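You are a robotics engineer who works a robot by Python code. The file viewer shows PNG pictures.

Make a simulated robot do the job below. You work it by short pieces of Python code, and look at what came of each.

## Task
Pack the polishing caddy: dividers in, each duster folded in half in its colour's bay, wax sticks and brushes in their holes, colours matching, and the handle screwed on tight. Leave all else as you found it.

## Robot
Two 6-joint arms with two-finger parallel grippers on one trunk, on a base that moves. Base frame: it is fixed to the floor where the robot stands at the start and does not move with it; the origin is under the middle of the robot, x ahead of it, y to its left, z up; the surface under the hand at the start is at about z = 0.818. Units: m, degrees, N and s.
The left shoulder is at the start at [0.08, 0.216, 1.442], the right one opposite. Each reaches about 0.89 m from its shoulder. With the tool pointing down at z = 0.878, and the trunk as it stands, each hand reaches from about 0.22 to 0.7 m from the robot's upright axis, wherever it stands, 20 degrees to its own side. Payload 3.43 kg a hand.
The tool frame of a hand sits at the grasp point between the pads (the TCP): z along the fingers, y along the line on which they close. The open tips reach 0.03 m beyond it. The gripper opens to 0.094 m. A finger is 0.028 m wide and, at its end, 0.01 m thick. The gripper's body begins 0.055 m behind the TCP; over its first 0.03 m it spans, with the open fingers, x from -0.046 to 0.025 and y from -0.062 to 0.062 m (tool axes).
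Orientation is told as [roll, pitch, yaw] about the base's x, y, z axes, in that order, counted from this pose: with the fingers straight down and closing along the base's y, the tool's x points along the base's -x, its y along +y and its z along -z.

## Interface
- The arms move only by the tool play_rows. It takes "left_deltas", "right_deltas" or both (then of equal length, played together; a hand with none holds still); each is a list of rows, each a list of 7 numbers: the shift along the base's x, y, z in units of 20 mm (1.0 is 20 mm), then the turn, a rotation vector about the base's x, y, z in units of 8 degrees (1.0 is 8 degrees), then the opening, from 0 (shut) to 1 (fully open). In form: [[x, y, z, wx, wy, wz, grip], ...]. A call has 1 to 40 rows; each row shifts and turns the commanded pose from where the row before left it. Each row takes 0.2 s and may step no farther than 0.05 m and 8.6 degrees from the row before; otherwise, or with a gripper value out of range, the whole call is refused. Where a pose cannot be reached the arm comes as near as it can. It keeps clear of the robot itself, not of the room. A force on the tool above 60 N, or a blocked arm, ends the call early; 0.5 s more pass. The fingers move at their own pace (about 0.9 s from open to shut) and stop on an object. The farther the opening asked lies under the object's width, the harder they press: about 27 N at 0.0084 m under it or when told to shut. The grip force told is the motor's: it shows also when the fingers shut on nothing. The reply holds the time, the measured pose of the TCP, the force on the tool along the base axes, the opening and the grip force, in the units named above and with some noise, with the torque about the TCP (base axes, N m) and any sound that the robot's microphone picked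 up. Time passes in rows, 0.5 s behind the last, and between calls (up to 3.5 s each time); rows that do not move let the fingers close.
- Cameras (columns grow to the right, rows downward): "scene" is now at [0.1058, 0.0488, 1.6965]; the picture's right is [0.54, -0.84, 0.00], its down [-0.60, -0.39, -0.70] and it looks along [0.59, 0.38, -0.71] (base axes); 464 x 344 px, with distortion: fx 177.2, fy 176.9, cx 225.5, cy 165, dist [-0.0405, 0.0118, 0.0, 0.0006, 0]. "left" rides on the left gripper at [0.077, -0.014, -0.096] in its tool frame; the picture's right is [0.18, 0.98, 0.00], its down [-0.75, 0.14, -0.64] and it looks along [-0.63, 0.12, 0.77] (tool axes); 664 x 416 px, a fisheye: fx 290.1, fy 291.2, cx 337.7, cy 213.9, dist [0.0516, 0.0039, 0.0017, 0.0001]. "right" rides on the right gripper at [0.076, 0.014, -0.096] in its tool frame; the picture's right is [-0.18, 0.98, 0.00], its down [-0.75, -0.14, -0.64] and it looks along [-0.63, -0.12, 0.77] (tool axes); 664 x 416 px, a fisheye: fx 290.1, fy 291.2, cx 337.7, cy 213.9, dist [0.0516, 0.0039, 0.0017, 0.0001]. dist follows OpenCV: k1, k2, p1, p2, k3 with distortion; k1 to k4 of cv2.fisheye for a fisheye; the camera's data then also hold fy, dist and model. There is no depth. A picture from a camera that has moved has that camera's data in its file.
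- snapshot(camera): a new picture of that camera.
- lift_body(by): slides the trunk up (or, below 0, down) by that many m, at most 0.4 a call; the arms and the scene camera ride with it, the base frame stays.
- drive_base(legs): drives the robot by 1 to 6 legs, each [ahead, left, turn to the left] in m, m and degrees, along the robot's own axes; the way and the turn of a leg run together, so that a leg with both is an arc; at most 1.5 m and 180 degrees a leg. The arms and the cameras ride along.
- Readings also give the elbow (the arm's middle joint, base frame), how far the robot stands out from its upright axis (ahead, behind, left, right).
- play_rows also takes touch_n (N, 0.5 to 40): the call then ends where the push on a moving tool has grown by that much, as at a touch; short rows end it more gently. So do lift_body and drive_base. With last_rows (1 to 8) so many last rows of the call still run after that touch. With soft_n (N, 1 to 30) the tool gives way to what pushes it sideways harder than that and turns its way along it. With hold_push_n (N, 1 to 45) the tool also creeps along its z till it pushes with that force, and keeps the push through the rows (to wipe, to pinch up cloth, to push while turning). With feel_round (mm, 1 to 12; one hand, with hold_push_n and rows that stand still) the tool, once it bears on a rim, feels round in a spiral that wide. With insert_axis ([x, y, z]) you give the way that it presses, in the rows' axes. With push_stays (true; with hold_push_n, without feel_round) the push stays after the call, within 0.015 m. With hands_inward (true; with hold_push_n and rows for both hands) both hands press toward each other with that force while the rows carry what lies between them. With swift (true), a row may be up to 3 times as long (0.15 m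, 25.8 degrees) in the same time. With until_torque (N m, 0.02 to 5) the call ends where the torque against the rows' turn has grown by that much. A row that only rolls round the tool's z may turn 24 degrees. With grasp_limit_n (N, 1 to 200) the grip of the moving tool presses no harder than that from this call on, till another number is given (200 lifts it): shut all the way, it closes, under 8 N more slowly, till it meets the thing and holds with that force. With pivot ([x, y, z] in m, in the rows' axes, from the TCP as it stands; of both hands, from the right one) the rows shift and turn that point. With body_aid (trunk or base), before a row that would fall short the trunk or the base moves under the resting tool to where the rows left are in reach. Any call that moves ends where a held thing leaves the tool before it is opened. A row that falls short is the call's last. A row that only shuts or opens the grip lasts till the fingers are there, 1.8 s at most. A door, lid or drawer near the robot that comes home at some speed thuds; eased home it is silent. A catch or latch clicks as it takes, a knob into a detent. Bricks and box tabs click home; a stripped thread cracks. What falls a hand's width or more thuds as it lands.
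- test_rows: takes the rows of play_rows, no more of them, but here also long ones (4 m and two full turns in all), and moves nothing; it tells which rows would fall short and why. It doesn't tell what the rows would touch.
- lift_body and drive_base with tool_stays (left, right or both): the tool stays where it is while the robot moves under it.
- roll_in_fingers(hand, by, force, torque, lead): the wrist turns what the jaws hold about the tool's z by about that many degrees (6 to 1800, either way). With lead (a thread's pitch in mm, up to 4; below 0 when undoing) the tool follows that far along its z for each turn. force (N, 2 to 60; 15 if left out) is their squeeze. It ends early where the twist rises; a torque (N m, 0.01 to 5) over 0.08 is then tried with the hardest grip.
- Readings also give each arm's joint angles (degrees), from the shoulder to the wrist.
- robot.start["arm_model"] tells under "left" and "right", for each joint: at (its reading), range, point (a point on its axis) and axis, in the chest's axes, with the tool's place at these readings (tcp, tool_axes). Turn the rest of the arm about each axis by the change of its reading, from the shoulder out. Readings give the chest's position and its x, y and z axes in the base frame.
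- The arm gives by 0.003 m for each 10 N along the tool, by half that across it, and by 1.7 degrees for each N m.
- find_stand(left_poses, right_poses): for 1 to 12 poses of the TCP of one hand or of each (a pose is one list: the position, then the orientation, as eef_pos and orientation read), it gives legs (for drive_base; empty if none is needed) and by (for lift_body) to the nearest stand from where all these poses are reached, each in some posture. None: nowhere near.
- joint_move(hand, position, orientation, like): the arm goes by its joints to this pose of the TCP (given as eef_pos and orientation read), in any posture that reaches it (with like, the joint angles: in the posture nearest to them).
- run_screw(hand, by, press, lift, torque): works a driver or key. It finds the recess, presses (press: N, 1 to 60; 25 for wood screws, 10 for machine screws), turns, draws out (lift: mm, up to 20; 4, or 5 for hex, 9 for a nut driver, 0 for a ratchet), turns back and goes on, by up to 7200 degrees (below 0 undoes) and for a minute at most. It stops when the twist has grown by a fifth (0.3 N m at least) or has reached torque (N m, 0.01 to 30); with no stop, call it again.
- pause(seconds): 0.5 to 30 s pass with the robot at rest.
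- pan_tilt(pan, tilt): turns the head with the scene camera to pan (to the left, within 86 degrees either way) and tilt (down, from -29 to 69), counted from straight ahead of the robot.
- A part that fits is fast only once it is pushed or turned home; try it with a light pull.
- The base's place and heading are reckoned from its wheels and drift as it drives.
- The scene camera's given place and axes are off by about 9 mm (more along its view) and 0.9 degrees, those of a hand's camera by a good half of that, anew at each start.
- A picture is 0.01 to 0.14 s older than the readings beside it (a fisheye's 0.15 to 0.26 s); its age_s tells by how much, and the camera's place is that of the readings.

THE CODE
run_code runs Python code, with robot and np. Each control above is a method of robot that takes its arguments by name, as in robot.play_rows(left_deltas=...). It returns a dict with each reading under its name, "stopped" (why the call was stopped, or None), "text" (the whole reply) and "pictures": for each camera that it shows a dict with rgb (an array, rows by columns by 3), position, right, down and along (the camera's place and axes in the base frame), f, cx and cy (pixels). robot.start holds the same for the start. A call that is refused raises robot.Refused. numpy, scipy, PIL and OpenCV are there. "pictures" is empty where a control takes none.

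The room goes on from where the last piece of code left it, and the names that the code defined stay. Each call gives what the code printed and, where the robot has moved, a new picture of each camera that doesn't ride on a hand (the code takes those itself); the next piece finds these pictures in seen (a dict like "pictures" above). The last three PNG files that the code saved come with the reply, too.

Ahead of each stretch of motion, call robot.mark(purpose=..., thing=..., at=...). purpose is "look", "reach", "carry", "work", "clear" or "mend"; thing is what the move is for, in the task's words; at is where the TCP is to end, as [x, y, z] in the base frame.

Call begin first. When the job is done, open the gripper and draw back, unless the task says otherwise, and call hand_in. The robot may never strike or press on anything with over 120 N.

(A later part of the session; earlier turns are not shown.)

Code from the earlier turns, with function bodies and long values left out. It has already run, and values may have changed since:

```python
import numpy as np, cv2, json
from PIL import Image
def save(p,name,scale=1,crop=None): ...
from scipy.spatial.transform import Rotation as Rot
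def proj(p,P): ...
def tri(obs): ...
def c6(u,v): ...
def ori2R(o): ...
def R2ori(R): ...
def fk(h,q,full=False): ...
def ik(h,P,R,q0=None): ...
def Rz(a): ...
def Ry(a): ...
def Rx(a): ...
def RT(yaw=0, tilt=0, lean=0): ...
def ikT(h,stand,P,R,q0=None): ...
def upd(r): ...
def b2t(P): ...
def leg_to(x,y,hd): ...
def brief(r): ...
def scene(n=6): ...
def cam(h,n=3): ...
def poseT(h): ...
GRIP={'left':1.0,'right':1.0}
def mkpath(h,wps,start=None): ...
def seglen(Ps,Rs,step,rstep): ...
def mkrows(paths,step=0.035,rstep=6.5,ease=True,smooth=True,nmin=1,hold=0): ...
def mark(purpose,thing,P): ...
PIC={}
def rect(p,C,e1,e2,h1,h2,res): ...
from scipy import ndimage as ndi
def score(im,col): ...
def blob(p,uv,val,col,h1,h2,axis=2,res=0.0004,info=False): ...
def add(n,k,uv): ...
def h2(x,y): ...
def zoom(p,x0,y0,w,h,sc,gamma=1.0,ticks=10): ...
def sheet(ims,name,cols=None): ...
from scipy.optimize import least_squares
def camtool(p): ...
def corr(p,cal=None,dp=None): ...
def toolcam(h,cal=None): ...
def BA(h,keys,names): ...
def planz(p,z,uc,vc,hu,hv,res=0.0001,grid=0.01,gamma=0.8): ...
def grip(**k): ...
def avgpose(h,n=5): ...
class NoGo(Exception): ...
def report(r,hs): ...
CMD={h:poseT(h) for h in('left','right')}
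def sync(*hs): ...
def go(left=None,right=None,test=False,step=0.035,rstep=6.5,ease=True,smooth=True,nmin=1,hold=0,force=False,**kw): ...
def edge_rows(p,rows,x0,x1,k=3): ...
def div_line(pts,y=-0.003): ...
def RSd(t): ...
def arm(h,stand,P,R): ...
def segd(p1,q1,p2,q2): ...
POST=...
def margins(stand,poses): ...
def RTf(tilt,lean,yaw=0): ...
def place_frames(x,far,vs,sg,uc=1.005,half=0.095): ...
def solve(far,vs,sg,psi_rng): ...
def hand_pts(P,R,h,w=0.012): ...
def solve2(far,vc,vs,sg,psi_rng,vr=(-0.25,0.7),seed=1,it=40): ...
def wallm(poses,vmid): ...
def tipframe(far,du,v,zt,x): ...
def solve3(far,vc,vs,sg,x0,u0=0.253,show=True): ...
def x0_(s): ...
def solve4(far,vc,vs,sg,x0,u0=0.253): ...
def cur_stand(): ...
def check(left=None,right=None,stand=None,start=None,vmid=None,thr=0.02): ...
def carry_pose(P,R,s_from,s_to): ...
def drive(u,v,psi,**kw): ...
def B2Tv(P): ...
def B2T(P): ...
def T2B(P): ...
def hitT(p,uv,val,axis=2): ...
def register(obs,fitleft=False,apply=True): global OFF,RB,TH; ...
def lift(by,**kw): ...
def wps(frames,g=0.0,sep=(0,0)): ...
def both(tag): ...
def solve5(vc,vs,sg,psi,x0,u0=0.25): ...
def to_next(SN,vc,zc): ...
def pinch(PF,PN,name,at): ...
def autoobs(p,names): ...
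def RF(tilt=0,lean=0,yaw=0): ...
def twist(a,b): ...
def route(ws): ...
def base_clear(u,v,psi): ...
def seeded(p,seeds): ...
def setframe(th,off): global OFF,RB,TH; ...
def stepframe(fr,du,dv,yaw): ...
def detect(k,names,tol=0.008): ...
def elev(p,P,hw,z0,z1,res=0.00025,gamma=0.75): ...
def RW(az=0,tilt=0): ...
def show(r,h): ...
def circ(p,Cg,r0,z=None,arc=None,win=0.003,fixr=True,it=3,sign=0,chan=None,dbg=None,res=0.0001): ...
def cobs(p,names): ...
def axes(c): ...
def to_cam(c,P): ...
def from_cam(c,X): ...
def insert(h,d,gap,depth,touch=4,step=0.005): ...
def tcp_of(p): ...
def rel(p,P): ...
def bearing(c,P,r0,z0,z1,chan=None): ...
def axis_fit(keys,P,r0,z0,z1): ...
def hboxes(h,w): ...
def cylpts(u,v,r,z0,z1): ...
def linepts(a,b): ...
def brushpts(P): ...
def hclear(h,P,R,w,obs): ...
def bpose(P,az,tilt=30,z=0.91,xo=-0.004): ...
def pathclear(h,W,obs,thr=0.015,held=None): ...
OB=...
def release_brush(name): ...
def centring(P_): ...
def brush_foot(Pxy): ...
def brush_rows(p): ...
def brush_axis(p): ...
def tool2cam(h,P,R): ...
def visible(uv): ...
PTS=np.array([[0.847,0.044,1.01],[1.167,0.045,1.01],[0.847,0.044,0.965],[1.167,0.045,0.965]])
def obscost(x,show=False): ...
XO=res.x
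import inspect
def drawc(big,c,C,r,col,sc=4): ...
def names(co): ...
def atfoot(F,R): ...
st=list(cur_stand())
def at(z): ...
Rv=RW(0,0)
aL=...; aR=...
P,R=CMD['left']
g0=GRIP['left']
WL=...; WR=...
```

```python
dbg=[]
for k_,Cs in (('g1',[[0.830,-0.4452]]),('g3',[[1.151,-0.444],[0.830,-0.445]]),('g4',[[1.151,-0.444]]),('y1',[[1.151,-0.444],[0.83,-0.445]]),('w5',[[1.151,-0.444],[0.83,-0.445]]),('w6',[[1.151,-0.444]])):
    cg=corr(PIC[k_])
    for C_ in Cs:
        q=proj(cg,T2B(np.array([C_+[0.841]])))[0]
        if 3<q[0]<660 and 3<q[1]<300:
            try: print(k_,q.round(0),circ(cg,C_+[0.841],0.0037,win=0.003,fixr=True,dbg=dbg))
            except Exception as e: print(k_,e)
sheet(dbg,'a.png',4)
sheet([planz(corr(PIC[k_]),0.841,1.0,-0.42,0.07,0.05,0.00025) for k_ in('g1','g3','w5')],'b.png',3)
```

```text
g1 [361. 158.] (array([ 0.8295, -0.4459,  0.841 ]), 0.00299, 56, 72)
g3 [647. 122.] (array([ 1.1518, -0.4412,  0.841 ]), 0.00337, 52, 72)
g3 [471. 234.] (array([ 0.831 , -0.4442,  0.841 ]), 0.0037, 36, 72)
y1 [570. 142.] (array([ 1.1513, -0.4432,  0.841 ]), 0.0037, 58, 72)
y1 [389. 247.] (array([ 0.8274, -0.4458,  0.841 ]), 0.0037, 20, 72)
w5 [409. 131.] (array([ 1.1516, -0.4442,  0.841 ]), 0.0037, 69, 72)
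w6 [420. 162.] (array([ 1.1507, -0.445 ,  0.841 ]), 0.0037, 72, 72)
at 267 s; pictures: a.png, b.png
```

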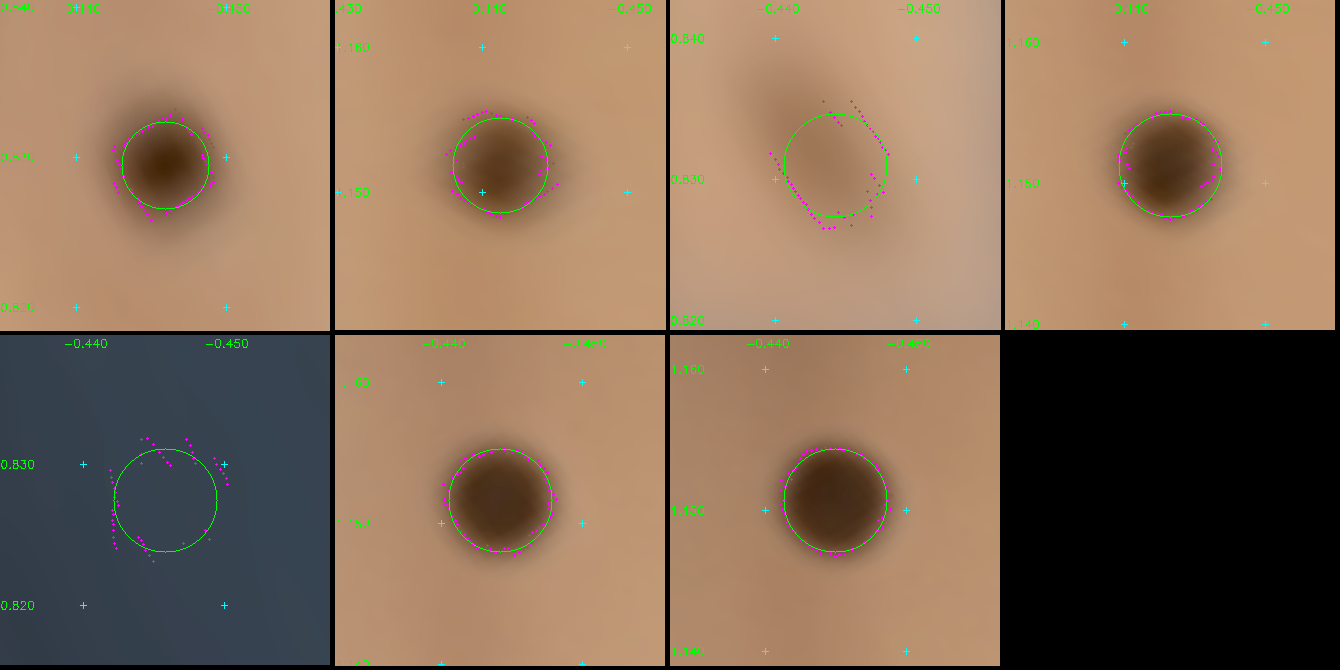

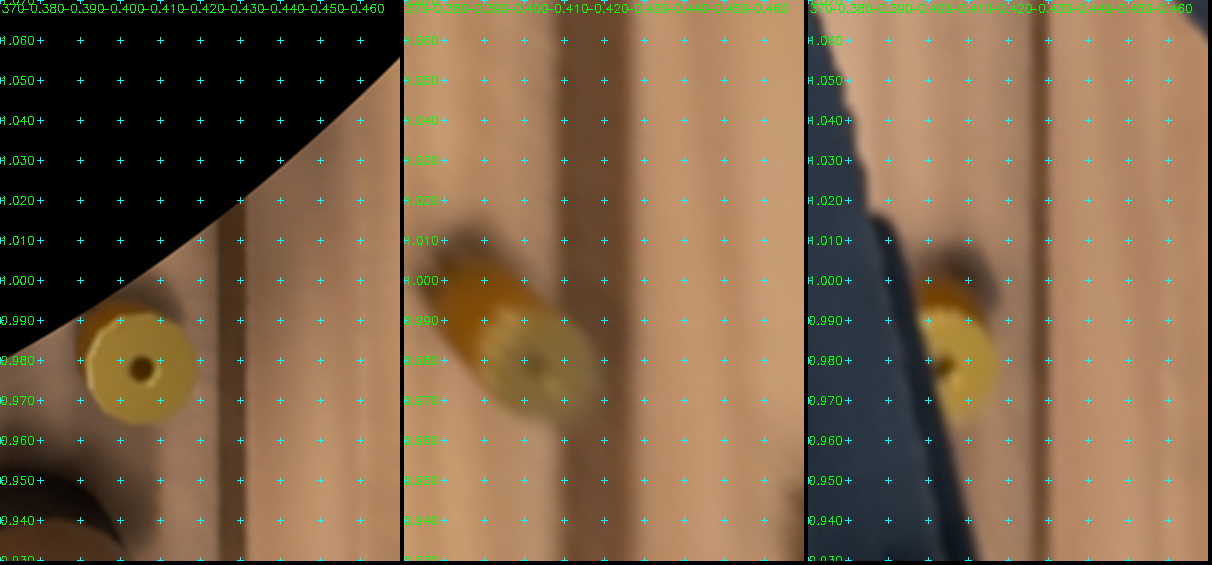

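```python
OB['nut2']=cylpts(0.977,-0.4062,0.0143,0.826,0.84);OB['nut1']=cylpts(0.979,-0.280,0.0143,0.826,0.84)
P,R=CMD['left'];GRIP['left']=0.5
Rv=RW(0.2,0)
W=[(P-0.036*R[:,2],R,0.5),(np.array([1.125,-0.235,0.952]),RW(4,28),0.5),(np.array([1.055,-0.37,0.935]),RW(4,14),0.46),(np.array([1.009,-0.445,0.897]),Rv,0.43)]
pathclear('left',W+[(np.array([1.009,-0.445,0.862]),Rv,0.43)],OB,thr=0.02);check(W,thr=0.03);go(W,test=True)
GRIP['left']=0.0
```

```text
clear {'rim': (0.0159, 0), 'big': (0.0047, 0), 'nut2': (0.0057, 44)}
   margins {'lj6': (-0.0, 25), 'lj4': (0.022, 4), 'lelb': (0.028, 0), 'rj6': (0.018, 0)}
11 rows: every row is in reach
at 267 s; pictures: scene
```

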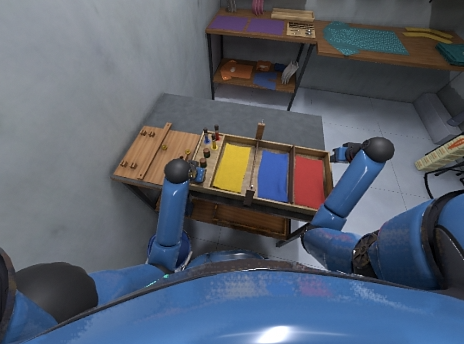

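```python
W[2]=(np.array([1.055,-0.37,0.933]),RW(4,17),0.46)
mark('clear','big round brush',W[0][0]);r=grip(left=0.5)
mark('reach','handle',[1.009,-0.445,0.862])
r=go(W,hold=1)
PIC['hd1']=cam('left');save(PIC['hd1'],'a.png',2)
cg=corr(PIC['hd1']);print(tcp_of(PIC['hd1']))
Image.fromarray(planz(cg,0.841,1.01,-0.435,0.07,0.05,0.0002)).save('b.png')
```

```text
left P [ 1.0097 -0.444   0.8981] az 0.29 tilt 0.10 lean -0.10 F [-0.3 -0.9 -0.2] T [ 0.01 -0.    0.02] w 0.0405 gf 0.0 t 270.2
[ 1.0086 -0.4433  0.8965]
at 270 s; pictures: scene, a.png, b.png
```

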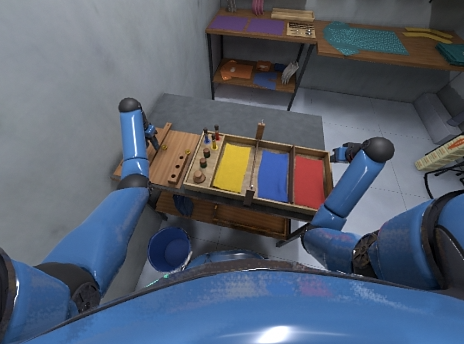

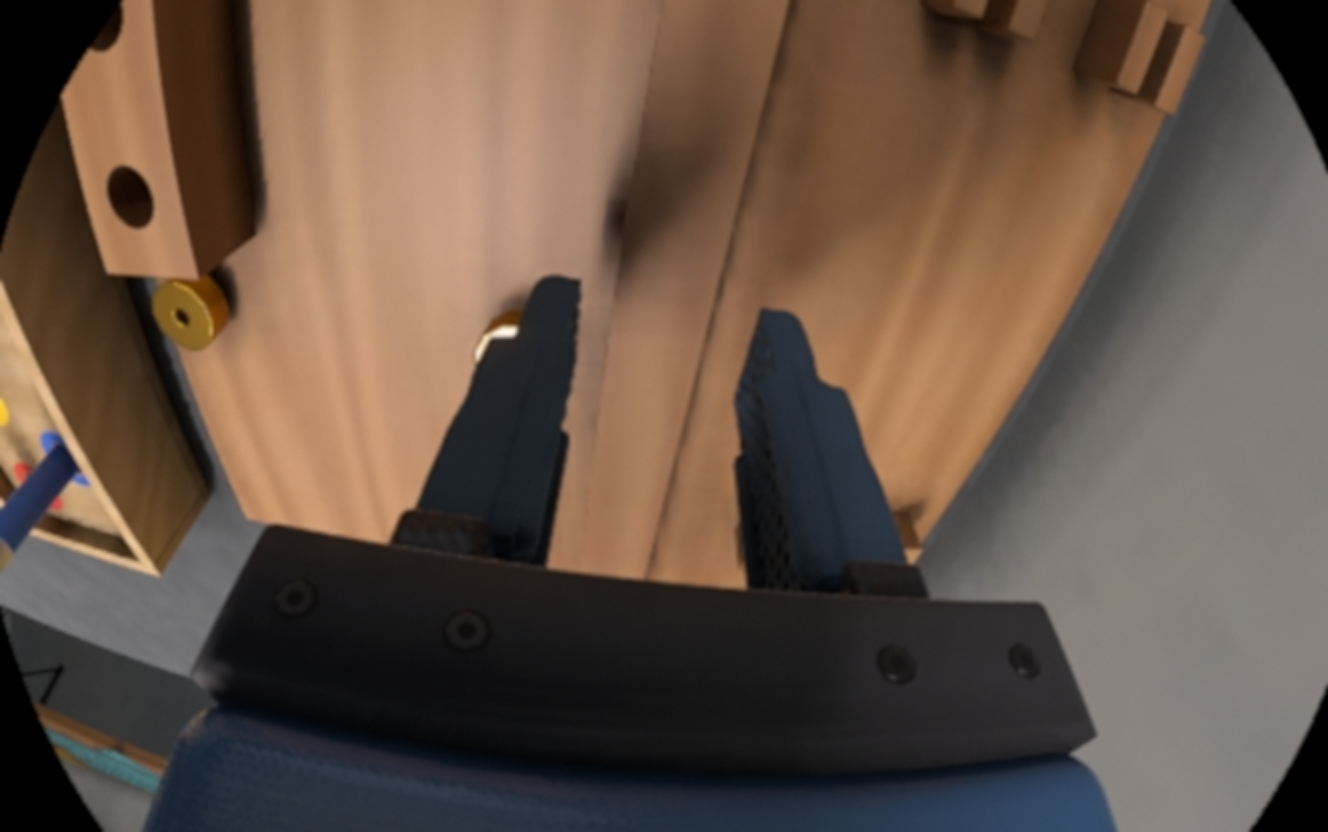

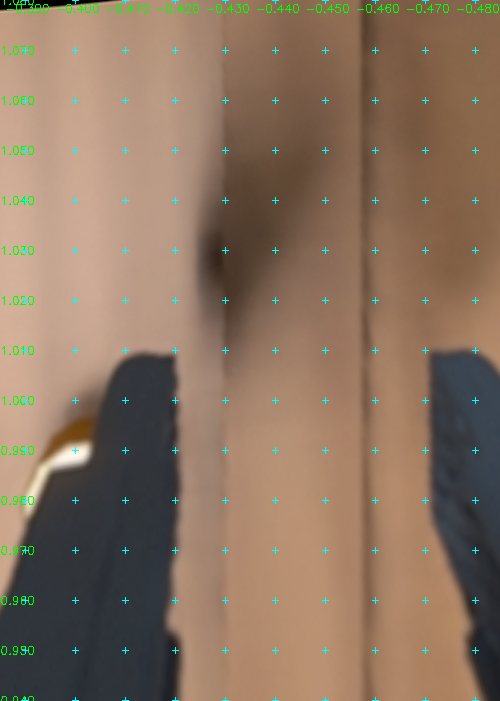

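```python
Pg=rel(PIC['hd1'],[1.009,-0.4438,0.861]);Pg[2]=0.8615;print(Pg)
r=go([(Pg,RW(0.3,0),0.43)],step=0.012,touch_n=4)
r=grip(left=0.0,grasp_limit_n=200);show(r,'left')
PIC['hd2']=cam('left');save(PIC['hd2'],'a.png',2);print(tcp_of(PIC['hd2']))
```

```text
[ 1.0097 -0.4451  0.8615]
left P [ 1.0092 -0.4453  0.8601] az 0.29 tilt 0.10 lean -0.10 F [-0.1 -0.2 -1. ] T [ 0.01 -0.04  0.03] w 0.0405 gf 0.0 t 272.0
left P [ 1.0103 -0.4451  0.8591] az 0.29 tilt 0.10 lean -0.10 F [-0.2 -0.  -0.6] T [-0.02 -0.02 -0.02] w 0.0273 gf 26.9 t 272.9
[ 1.0094 -0.4439  0.8607]
at 273 s; pictures: scene, a.png
```

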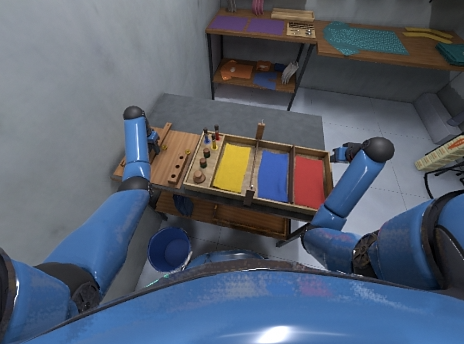

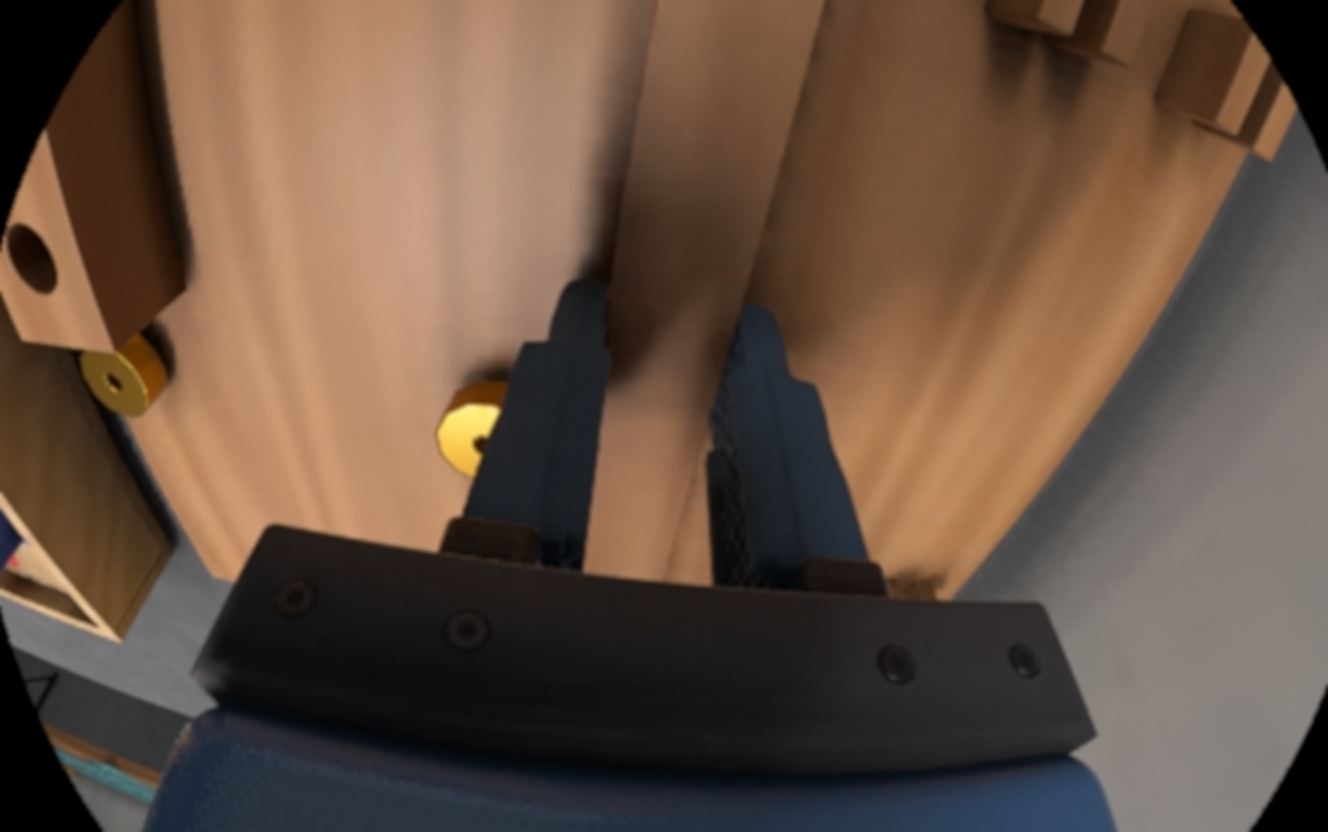

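```python
print(PTS);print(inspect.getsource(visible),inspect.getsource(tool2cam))
from scipy.optimize import minimize
ZT=1.465;stH=tuple(st[:3])+(ZT,)
PLh=np.array([1.026,0.0445,1.035]);Rv=RW(0.2,0)
TG=np.array([[0.847,0.044,1.01],[1.167,0.045,1.01],[0.847,0.044,0.98],[1.167,0.045,0.98]])
def oc(x,show=False):
    P=x[:3];R=Rz(180+x[3])@RT(x[6],x[4],x[5]);c_=tool2cam('right',P,R);uv=proj(c_,T2B(TG));vis=min(visible(q) for q in uv)
    m=margins(stH,{'right':(P,R),'left':(PLh,Rv)})
    mm=min(v for k,v in m.items() if k[0]=='r' and k!='rpost' or k=='arms');o=B2T(c_['position']);d=o-TG[:2];dist=np.linalg.norm(d,axis=1);el=np.degrees(np.arcsin(d[:,2]/dist))
    los=min(hclear('left',PLh,Rv,0.028,{'l':np.concatenate([np.linspace(o,t,25) for t in TG[:2]])}).values())
    if show: print(x.round(3),uv.round(0).tolist(),round(vis),round(mm,3),'los',los,o,dist,el,{k:round(float(v),3) for k,v in m.items() if v<0.04})
    return np.sum(dist/np.sin(np.radians(np.clip(el,5,90))))+20*max(0,0.025-mm)+0.02*max(0,12-vis)+20*max(0,0.015-los)+0.0008*(abs(x[3])+abs(x[4])+abs(x[5])+abs(x[6]))+5*max(0,1.07-P[2])
oc(XO,True)
best=None
rng=np.random.default_rng(1)
for i_ in range(5):
    x0=XO+np.r_[rng.normal(0,0.02,3),rng.normal(0,8,4)]*(i_>0)
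    s_=minimize(lambda y:oc(x0+y*np.r_[[0.02]*3,[6]*4]),np.zeros(7),method='Nelder-Mead',options=dict(maxfev=900,initial_simplex=np.r_[np.zeros((1,7)),np.eye(7)]))
    xx=x0+s_.x*np.r_[[0.02]*3,[6]*4];print(round(s_.fun,3),end=' ');oc(xx,True)
    if best is None or s_.fun<best[0]: best=(s_.fun,xx)
```

```text
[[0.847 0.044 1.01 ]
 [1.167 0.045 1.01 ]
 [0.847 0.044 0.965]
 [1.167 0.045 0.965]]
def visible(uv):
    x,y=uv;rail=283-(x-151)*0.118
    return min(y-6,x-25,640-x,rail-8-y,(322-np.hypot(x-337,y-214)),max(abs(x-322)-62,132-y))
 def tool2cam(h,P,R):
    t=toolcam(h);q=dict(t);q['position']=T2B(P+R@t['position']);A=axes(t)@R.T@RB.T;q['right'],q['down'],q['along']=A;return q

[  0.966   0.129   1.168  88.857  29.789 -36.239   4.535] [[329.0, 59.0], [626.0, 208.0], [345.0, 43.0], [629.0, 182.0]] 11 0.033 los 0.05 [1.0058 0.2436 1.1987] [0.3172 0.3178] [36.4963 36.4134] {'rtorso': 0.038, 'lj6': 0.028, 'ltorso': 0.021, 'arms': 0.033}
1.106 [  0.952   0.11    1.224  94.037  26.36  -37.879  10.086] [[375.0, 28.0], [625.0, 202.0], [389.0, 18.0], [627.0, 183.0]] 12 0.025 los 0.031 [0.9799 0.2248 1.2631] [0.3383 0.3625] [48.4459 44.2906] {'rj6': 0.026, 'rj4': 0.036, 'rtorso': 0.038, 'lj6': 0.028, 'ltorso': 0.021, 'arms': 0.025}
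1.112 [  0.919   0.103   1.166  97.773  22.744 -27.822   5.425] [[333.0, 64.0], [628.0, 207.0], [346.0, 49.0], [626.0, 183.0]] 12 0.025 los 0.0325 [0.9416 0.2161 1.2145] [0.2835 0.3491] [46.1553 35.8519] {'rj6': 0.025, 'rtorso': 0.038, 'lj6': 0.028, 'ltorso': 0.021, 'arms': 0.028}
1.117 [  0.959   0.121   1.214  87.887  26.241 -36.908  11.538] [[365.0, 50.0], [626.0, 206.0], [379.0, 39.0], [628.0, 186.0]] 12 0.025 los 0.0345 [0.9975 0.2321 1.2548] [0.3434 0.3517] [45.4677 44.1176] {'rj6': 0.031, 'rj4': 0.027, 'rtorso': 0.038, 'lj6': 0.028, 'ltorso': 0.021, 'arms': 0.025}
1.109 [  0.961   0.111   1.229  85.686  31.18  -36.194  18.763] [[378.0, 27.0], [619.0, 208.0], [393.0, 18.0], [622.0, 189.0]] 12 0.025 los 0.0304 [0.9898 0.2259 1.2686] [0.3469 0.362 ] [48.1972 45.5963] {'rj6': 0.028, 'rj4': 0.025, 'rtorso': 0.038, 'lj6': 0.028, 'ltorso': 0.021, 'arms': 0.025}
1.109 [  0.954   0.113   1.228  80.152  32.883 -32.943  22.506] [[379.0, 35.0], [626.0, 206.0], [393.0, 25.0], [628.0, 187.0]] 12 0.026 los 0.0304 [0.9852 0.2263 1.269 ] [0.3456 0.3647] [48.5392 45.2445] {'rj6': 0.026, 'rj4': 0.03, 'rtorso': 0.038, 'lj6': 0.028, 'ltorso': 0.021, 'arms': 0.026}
at 273 s; pictures: none, as the robot has not moved
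```

```python
TG2=np.array([[0.847,0.044,1.015],[1.167,0.045,0.9925],[0.847,0.044,0.9665],[0.83,0.03,1.015],[0.83,0.058,1.015],[0.98,0.044,1.015],[0.85,0.0,1.015]])
BAR={'bar':np.array([[u_,v_,1.018] for u_ in np.arange(0.83,1.19,0.01) for v_ in(0.03,0.058)])}
def oc2(x,show=False):
    P=x[:3];R=Rz(180+x[3])@RT(x[6],x[4],x[5]);c_=tool2cam('right',P,R);uv=proj(c_,T2B(TG2));vis=min(visible(q) for q in uv)
    m=margins(stH,{'right':(P,R),'left':(PLh,Rv)})
    mm=min(v for k,v in m.items() if k[0]=='r' and k!='rpost' or k=='arms');o=B2T(c_['position']);d=o-TG2[0]
    cl=hclear('right',P,R,0.006,BAR)['bar']
    if show: print(x.round(3),uv.round(0).tolist(),round(vis),round(mm,3),'bar',cl,o,{k:round(float(v),3) for k,v in m.items() if v<0.04})
    return 2*np.linalg.norm(d)+abs(d[1])/d[2]+0.6*abs(d[0])/d[2]+20*max(0,0.028-mm)+0.02*max(0,14-vis)+20*max(0,0.03-cl)+0.001*(abs(x[3])+abs(x[4])+abs(x[5])+abs(x[6]))
best=None
for i_,x0 in enumerate([[0.87,0.15,1.09,-90,15,-15,0],[0.87,0.15,1.09,-90,15,15,0],[0.87,0.15,1.1,-60,15,15,0],[0.87,0.15,1.1,-120,15,15,0],[0.9,0.12,1.1,-150,25,0,0],[0.87,0.15,1.12,-90,10,20,0]]):
    x0=np.array(x0,float);sc_=np.r_[[0.02]*3,[8]*4]
    for rep in range(2):
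        s_=minimize(lambda y:oc2(x0+y*sc_),np.zeros(7),method='Nelder-Mead',options=dict(maxfev=700,initial_simplex=np.r_[np.zeros((1,7)),np.eye(7)]));x0=x0+s_.x*sc_
    print(round(s_.fun,3),end=' ');oc2(x0,True)
    if best is None or s_.fun<best[0]: best=(s_.fun,x0)
```

```text
0.626 [  0.849   0.09    1.133 -33.214   6.744  22.702 -66.058] [[282.0, 110.0], [39.0, 261.0], [281.0, 111.0], [294.0, 85.0], [309.0, 117.0], [142.0, 186.0], [255.0, 61.0]] 14 0.028 bar 0.0862 [0.8517 0.0475 1.2499] {'rj6': 0.036, 'rtorso': 0.038, 'lj6': 0.028, 'ltorso': 0.021, 'arms': 0.028}
0.623 [  0.855   0.109   1.106 -76.451  -5.748  18.154 -30.891] [[273.0, 72.0], [39.0, 267.0], [275.0, 76.0], [284.0, 42.0], [305.0, 78.0], [128.0, 177.0], [236.0, 20.0]] 14 0.028 bar 0.067 [0.847  0.0603 1.2205] {'rj6': 0.035, 'rtorso': 0.038, 'lj6': 0.028, 'ltorso': 0.021, 'arms': 0.028}
0.716 [  0.836   0.096   1.184 -71.634  -2.611  26.887 -32.926] [[243.0, 115.0], [39.0, 273.0], [244.0, 115.0], [251.0, 92.0], [266.0, 118.0], [131.0, 192.0], [217.0, 76.0]] 14 0.028 bar 0.1371 [0.847  0.0483 1.2982] {'rj6': 0.028, 'rtorso': 0.038, 'lj6': 0.028, 'ltorso': 0.021, 'arms': 0.028}
0.466 [  0.863   0.088   1.073 -73.78  -13.322   9.289 -23.339] [[334.0, 91.0], [43.0, 221.0], [334.0, 91.0], [356.0, 59.0], [369.0, 106.0], [148.0, 163.0], [306.0, 20.0]] 14 0.028 bar 0.03 [0.847 0.044 1.188] {'rj6': 0.028, 'rtorso': 0.038, 'lj6': 0.028, 'ltorso': 0.021, 'arms': 0.031}
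0.536 [   0.869    0.088    1.073 -130.715  -15.237   -5.204   29.25 ] [[336.0, 88.0], [61.0, 245.0], [336.0, 88.0], [354.0, 54.0], [372.0, 99.0], [159.0, 178.0], [301.0, 20.0]] 14 0.028 bar 0.03 [0.847  0.0456 1.188 ] {'rj6': 0.028, 'rtorso': 0.038, 'lj6': 0.028, 'ltorso': 0.021, 'arms': 0.028}
0.474 [  0.863   0.083   1.074 -74.789 -16.069   9.258 -21.886] [[340.0, 103.0], [48.0, 222.0], [340.0, 103.0], [361.0, 72.0], [374.0, 118.0], [156.0, 169.0], [314.0, 33.0]] 14 0.029 bar 0.0302 [0.847  0.044  1.1908] {'rj6': 0.029, 'rtorso': 0.038, 'lj6': 0.028, 'ltorso': 0.021, 'arms': 0.034}
at 273 s; pictures: none, as the robot has not moved
```

```python
XO2=best[1].copy();PO=XO2[:3].copy();RO=Rz(180+XO2[3])@RT(XO2[6],XO2[4],XO2[5]);print(PO,RO)
mark('carry','handle',[1.026,0.0445,1.0005])
r=lift(0.177)
PIC['hd3']=cam('left');save(PIC['hd3'],'a.png',2);show(r,'left')
from scipy.spatial.transform import Slerp
R0_=CMD['right'][1];sl=Slerp([0,1],Rot.from_matrix(np.array([R0_,RO])))
WL=[(np.array([1.016,-0.23,1.038]),RW(0.2,0)),(np.array([1.026,-0.028,1.036]),RW(0.15,0))]
WR=[(np.array([0.885,0.22,1.11]),sl(0.5).as_matrix(),0.06),(PO,RO,0.06)]
check(WL,WR,thr=0.04);go(WL,WR,test=True)
```

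```text
[0.8633 0.0882 1.0727] [[-0.093  -0.9919 -0.0865]
 [-0.9576  0.1129 -0.2651]
 [ 0.2727  0.0581 -0.9603]]
chest z 1.4661 [ 1.0097 -0.4458  1.0363] [0.9588 0.3607 1.1323] None
left P [ 1.0097 -0.4458  1.0363] az 0.29 tilt -0.00 lean -0.10 F [-0.7 -0.2 -0.7] T [-0.02 -0.04  0.02] w 0.0272 gf 27.1 t 275.6
   margins {'lj6': (0.008, 24), 'ltorso': (0.03, 39), 'rj6': (0.001, 21), 'rtorso': (0.038, 39)}
18 rows: every row is in reach
at 276 s; pictures: scene, a.png
```

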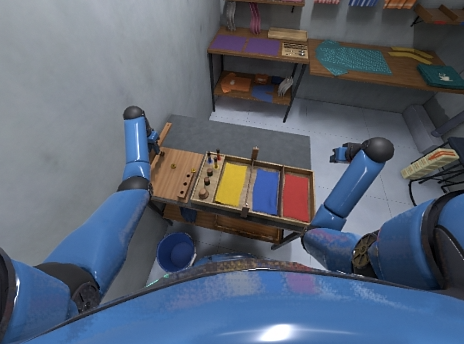

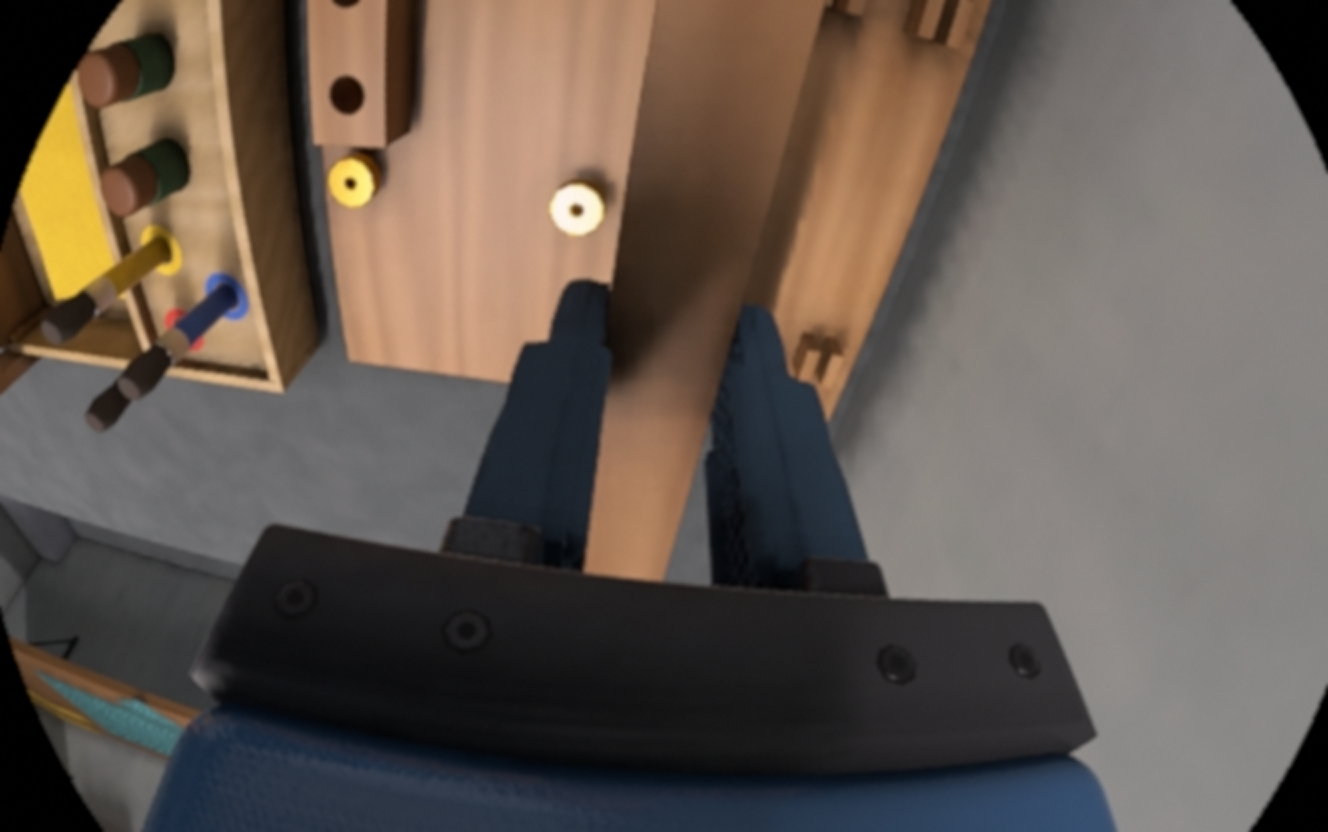

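```python
r=go(WL,WR,step=0.032,hold=3)
PIC['o1L']=cam('left',5);PIC['o1R']=cam('right',6);save(PIC['o1L'],'a.png',2);save(PIC['o1R'],'b.png',2)
```

```text
left P [ 1.0254 -0.0285  1.0376] az 0.29 tilt 0.10 lean -0.10 F [-0.5 -0.1 -0.9] T [-0.03 -0.01 -0.01] w 0.0272 gf 27.7 t 280.0
right P [0.8643 0.0878 1.0729] az -96.61 tilt -15.70 lean 3.70 F [-0.1  0.1 -0.7] T [-0.02  0.01  0.02] w 0.0057 gf 0.2 t 280.0
at 280 s; pictures: scene, a.png, b.png
```

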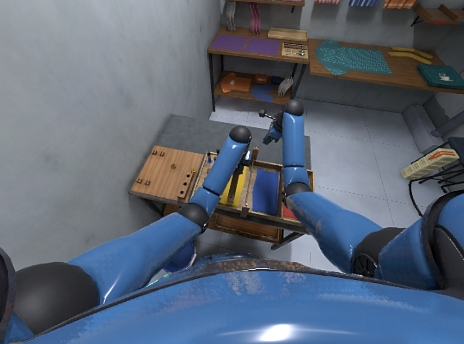

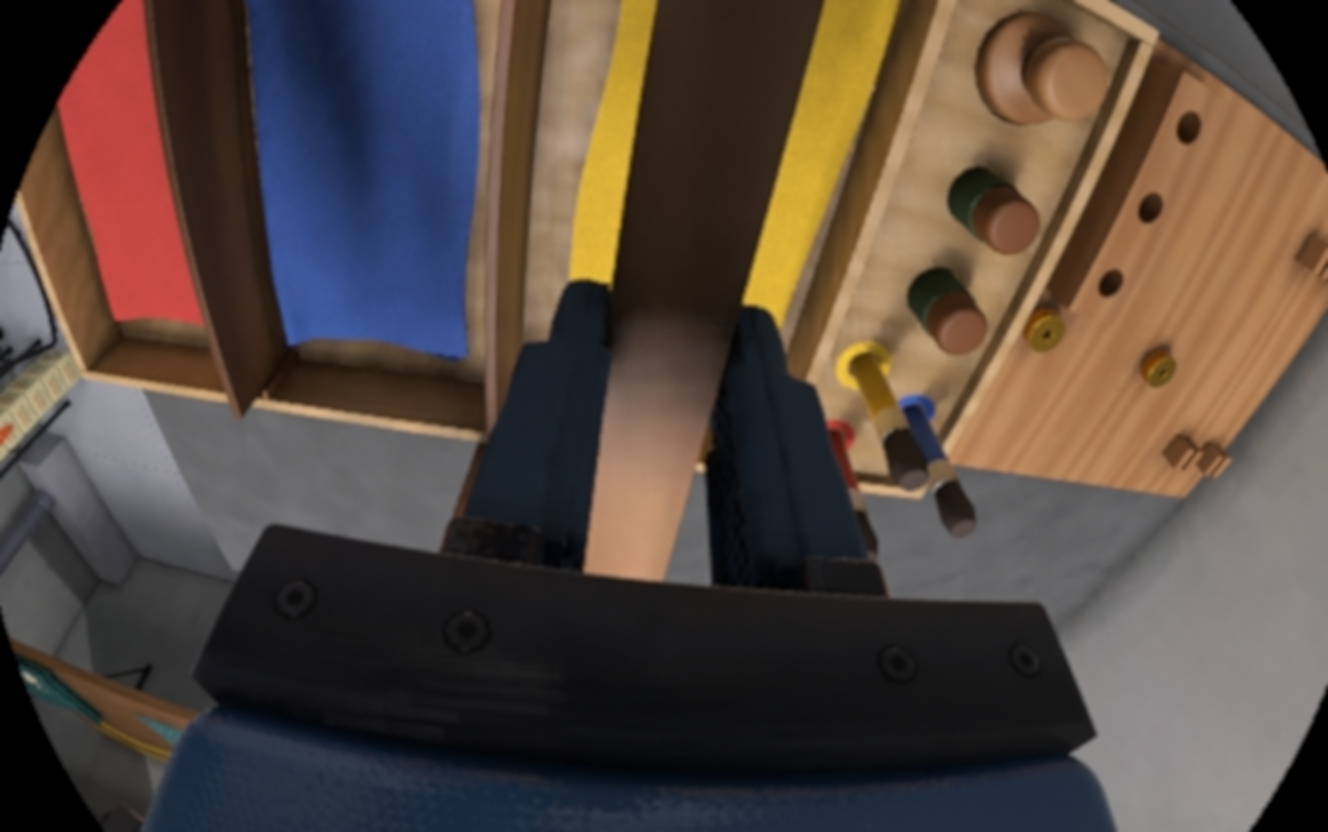

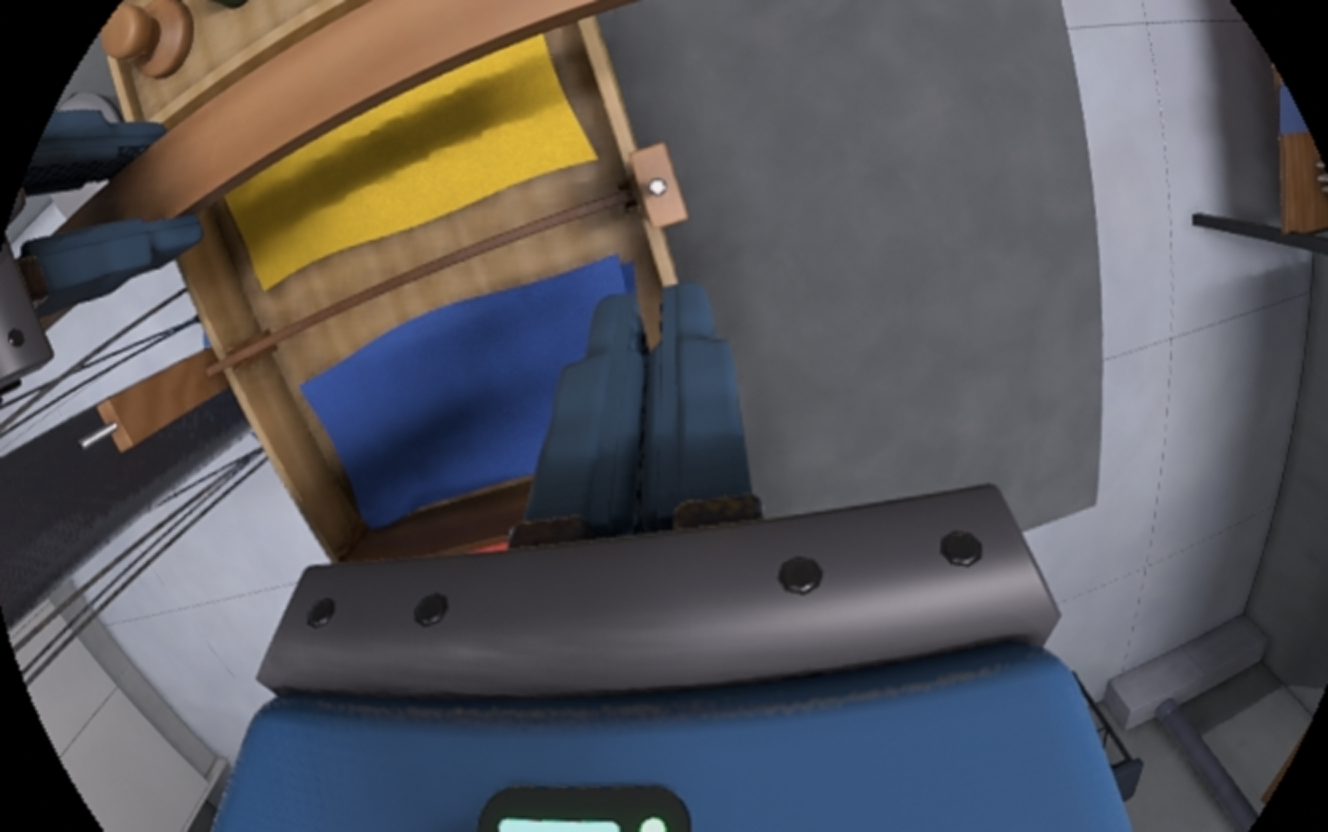

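```python
cR=corr(PIC['o1R']);cL=corr(PIC['o1L']);print('camR',B2T(cR['position']),'camL',B2T(cL['position']),tcp_of(PIC['o1L']))
def edge(c,v0,z,u0,u1,win=0.003,sign=0,n=14,slope=0.):
    us=np.linspace(u0,u1,n);vs=np.arange(-win-0.001,win+0.001,0.00005);out=[];f=c['rgb'].astype(np.float32);du=(u1-u0)/(n-1)
    for u in us:
        uu=u+np.linspace(-du/2,du/2,9);X=np.stack(np.broadcast_arrays(uu[:,None],v0+slope*(uu[:,None]-(u0+u1)/2)+vs[None,:],z),-1)
        uv=proj(c,T2B(X.reshape(-1,3))).reshape(9,len(vs),2).astype(np.float32)
        pr=cv2.remap(f,uv[...,0],uv[...,1],cv2.INTER_CUBIC).mean(0);g=ndi.gaussian_filter1d(pr,8,axis=0,order=1)
        g=np.linalg.norm(g,axis=1) if sign==0 else sign*g.sum(1)
        j=g[20:-20].argmax()+20;out.append((u,v0+slope*(u-(u0+u1)/2)+vs[j]))
    out=np.array(out);s_=least_squares(lambda x:x[0]+x[1]*(out[:,0]-1.007)-out[:,1],[v0,0],loss='cauchy',f_scale=0.0002,x_scale=0.001)
    return round(s_.x[0],5),round(np.degrees(s_.x[1]),3),(s_.fun*1000).round(1)
dbg=[]
print('near stud',circ(cR,[0.848,0.044,0.992],0.003,win=0.002,fixr=False,dbg=dbg))
print('far stud',bearing(cR,[1.167,0.045],0.003,0.972,0.988))
print('far post',bearing(cR,[1.16,0.045],0.015,0.93,0.96))
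dbg.append(planz(cR,0.9665,0.848,0.044,0.025,0.025,0.00015))
dbg.append(elev(cR,[1.167,0.045,0],0.025,0.95,1.0,res=0.00015))
sheet(dbg,'a.png',3)
sheet([planz(cR,0.896,1.0,0.044,0.17,0.02,0.0003,grid=0.02),planz(cR,1.018,1.0,-0.028,0.19,0.03,0.0003,grid=0.02),planz(cL,0.896,1.0,0.044,0.17,0.02,0.0003,grid=0.02),planz(cL,1.018,1.0,-0.028,0.17,0.03,0.0003,grid=0.02)],'b.png',4)
```

```text
camR [0.8464 0.0431 1.1887] camL [ 1.0981 -0.0148  1.1254] [ 1.0247 -0.0262  1.0368]
near stud (array([0.8504, 0.0438, 0.992 ]), 0.00204, 72, 72)
far stud (array([1.167, 0.045, 0.   ]), array([ 0.0059, -1.    ,  0.    ]), np.float64(0.0))
far post (array([1.16  , 0.0436, 0.    ]), array([ 0.0061, -1.    ,  0.    ]), np.float64(0.03019999999999982))
at 280 s; pictures: a.png, b.png
```

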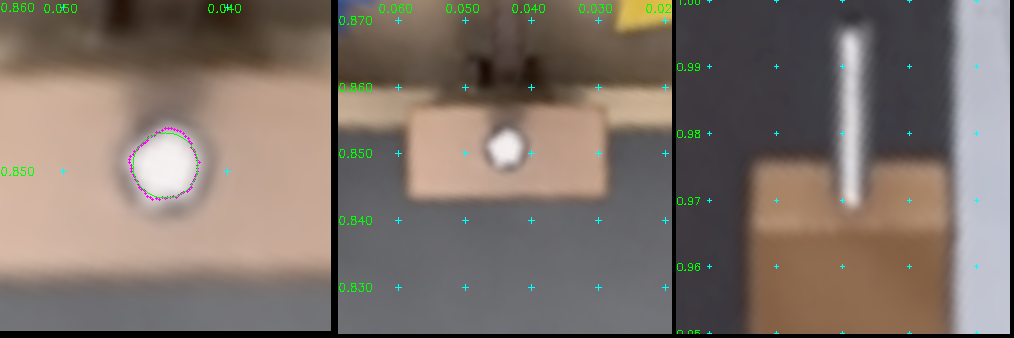

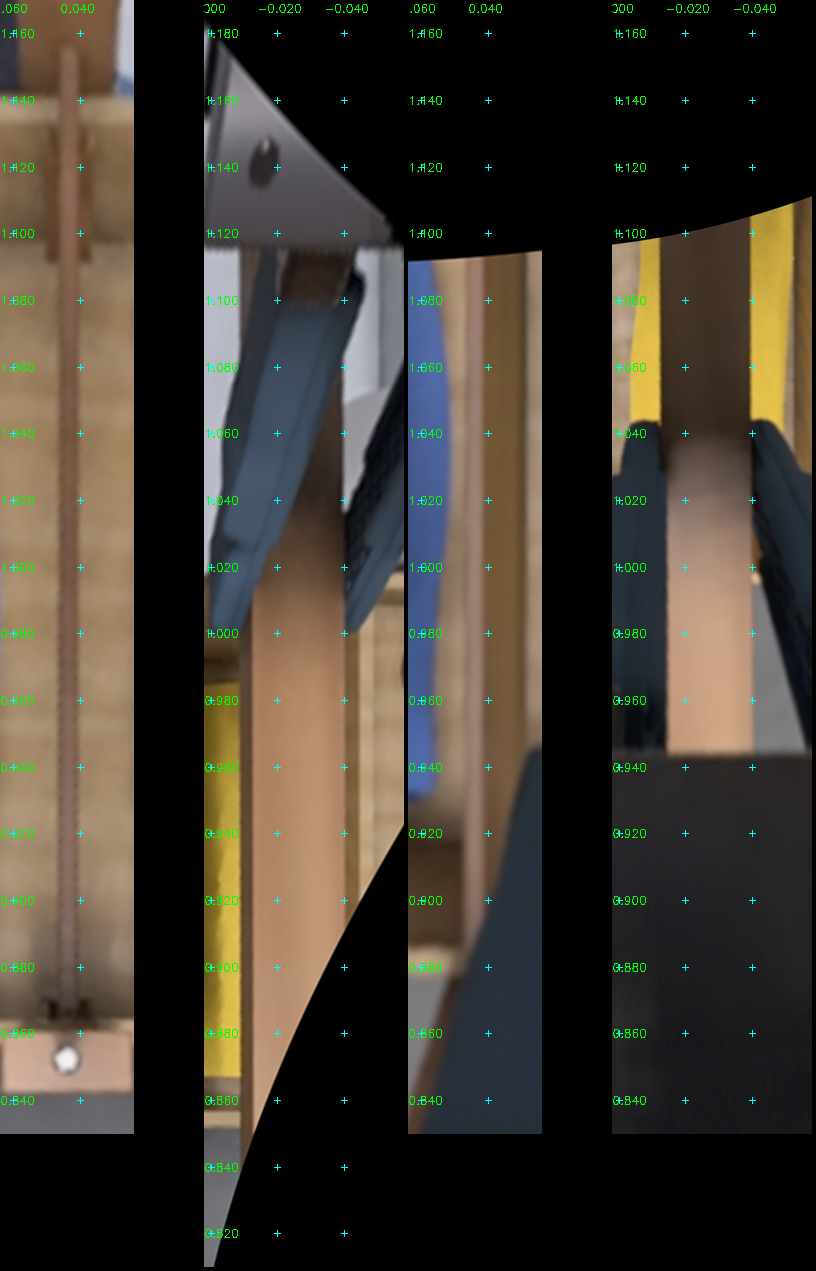

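```python
print('R div+',edge(cR,0.0468,0.896,0.89,1.12,0.0015));print('R div-',edge(cR,0.0405,0.896,0.89,1.12,0.0015))
print('R bar+ top',edge(cR,-0.0128,1.018,0.87,0.99,0.0012,sign=-1));print('R bar+ bot',edge(cR,-0.009,1.018,0.87,0.98,0.0015));print('R bar-',edge(cR,-0.0405,1.018,0.91,0.995,0.0015))
print('L div+',edge(cL,0.047,0.896,0.93,1.08,0.0015));print('L div-',edge(cL,0.0415,0.896,0.93,1.08,0.0015))
print('L bar+',edge(cL,-0.0125,1.018,1.05,1.092,0.0015,n=6));print('L bar-',edge(cL,-0.0397,1.018,1.05,1.095,0.0015,n=6),edge(cL,-0.04,1.018,0.95,0.99,0.0015,n=6))
# near stud outline, far stud centre
print('near stud',circ(cR,[0.8504,0.0438,0.992],0.003,win=0.0006,fixr=False,it=1,sign=1))
```

```text
R div+ (np.float64(0.04667), np.float64(-0.225), array([ 1.7,  0.1, -0. , -0. ,  0. , -0.1,  0.1,  0. , -0.1, -0.1, -0.3, -0.8,  0.3,  0.3]))
R div- (np.float64(0.04048), np.float64(0.017), array([-1.5, -0. , -0. ,  0.1,  0. , -0. , -0. , -0. ,  0.1,  0. ,  0.1,  0.6, -0.4, -0.3]))
R bar+ top (np.float64(-0.01236), np.float64(0.13), array([-0., -0.,  0., -0.,  0., -0.,  0.,  0., -0.,  0., -0.,  0., -0.,  0.]))
R bar+ bot (np.float64(-0.00847), np.float64(0.129), array([-0., -0.,  0., -0., -0.,  0.,  0.,  0.,  0., -0.,  0., -0.,  0., -0.]))
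R bar- (np.float64(-0.04003), np.float64(0.035), array([-0.3,  0. ,  0. ,  0. ,  0. ,  0. ,  0. ,  0. , -0. , -0. , -0. ,  0.1, -0. , -0. ]))
L div+ (np.float64(0.04735), np.float64(-0.213), array([ 1.8,  0.3, -0.2, -0.1,  0.1,  1.7,  1.6,  1.6, -0.3, -0.1, -0.1,  0.1,  0. ,  0.1]))
L div- (np.float64(0.0418), np.float64(-0.101), array([-0. , -0.1, -0. ,  0.1,  0.3, -0. , -0.1, -0. ,  0.1,  0. , -0.1, -0. , -0. ,  0. ]))
L bar+ (np.float64(-0.01254), np.float64(0.293), array([-0.,  0.,  0.,  0., -0., -0.]))
L bar- (np.float64(-0.03957), np.float64(0.082), array([-0.,  0.,  0., -0., -0.,  0.])) (np.float64(-0.03959), np.float64(0.44), array([-0.,  0., -0.,  0.,  0., -0.]))
near stud (array([0.8504, 0.0438, 0.992 ]), 0.00334, 41, 72)
at 280 s; pictures: none, as the robot has not moved
```

```python
P,R=CMD['left']
r=go([(P+[0.003,0.070,-0.003],Rz(-0.15)@R)],step=0.02,hold=3)
PIC['o2L']=cam('left',5);PIC['o2R']=cam('right',6);save(PIC['o2R'],'b.png',2)
def same(p,ref):
    q=dict(p)
    for k_ in('position','right','down','along'): q[k_]=ref[k_]
    return q
def imshift(a,b,boxes):
    out=[]
    for x0,y0,x1,y1 in boxes:
        A=cv2.cvtColor(a['rgb'][y0:y1,x0:x1],cv2.COLOR_RGB2GRAY).astype(np.float32);B_=cv2.cvtColor(b['rgb'][y0:y1,x0:x1],cv2.COLOR_RGB2GRAY).astype(np.float32)
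        try:
            cc_,Wp=cv2.findTransformECC(A,B_,np.eye(2,3,dtype=np.float32),cv2.MOTION_TRANSLATION,(3,100,1e-6),None,3);out.append((Wp[:,2].round(2).tolist(),round(cc_,3)))
        except Exception as e: out.append(None)
    return out
BX=[(255,20,312,60),(545,225,640,365),(590,60,655,135),(110,60,180,110),(150,235,215,275)]
print(imshift(PIC['o1R'],PIC['o2R'],BX));print(B2T(PIC['o1R']['position']),B2T(PIC['o2R']['position']))
```

```text
left P [1.0294 0.0424 1.0333] az 0.29 tilt -0.00 lean -0.10 F [ 0.9 -0.3 -1.3] T [ 0.01 -0.    0.  ] w 0.0272 gf 26.9 t 281.9
[([-0.12999999523162842, -0.44999998807907104], 0.833), ([-0.10000000149011612, 0.07999999821186066], 0.999), ([-0.009999999776482582, 0.11999999731779099], 0.999), None, ([0.009999999776482582, -0.07999999821186066], 0.997)]
[0.85   0.04   1.1865] [0.8502 0.0402 1.1866]
at 282 s; pictures: scene, b.png
```

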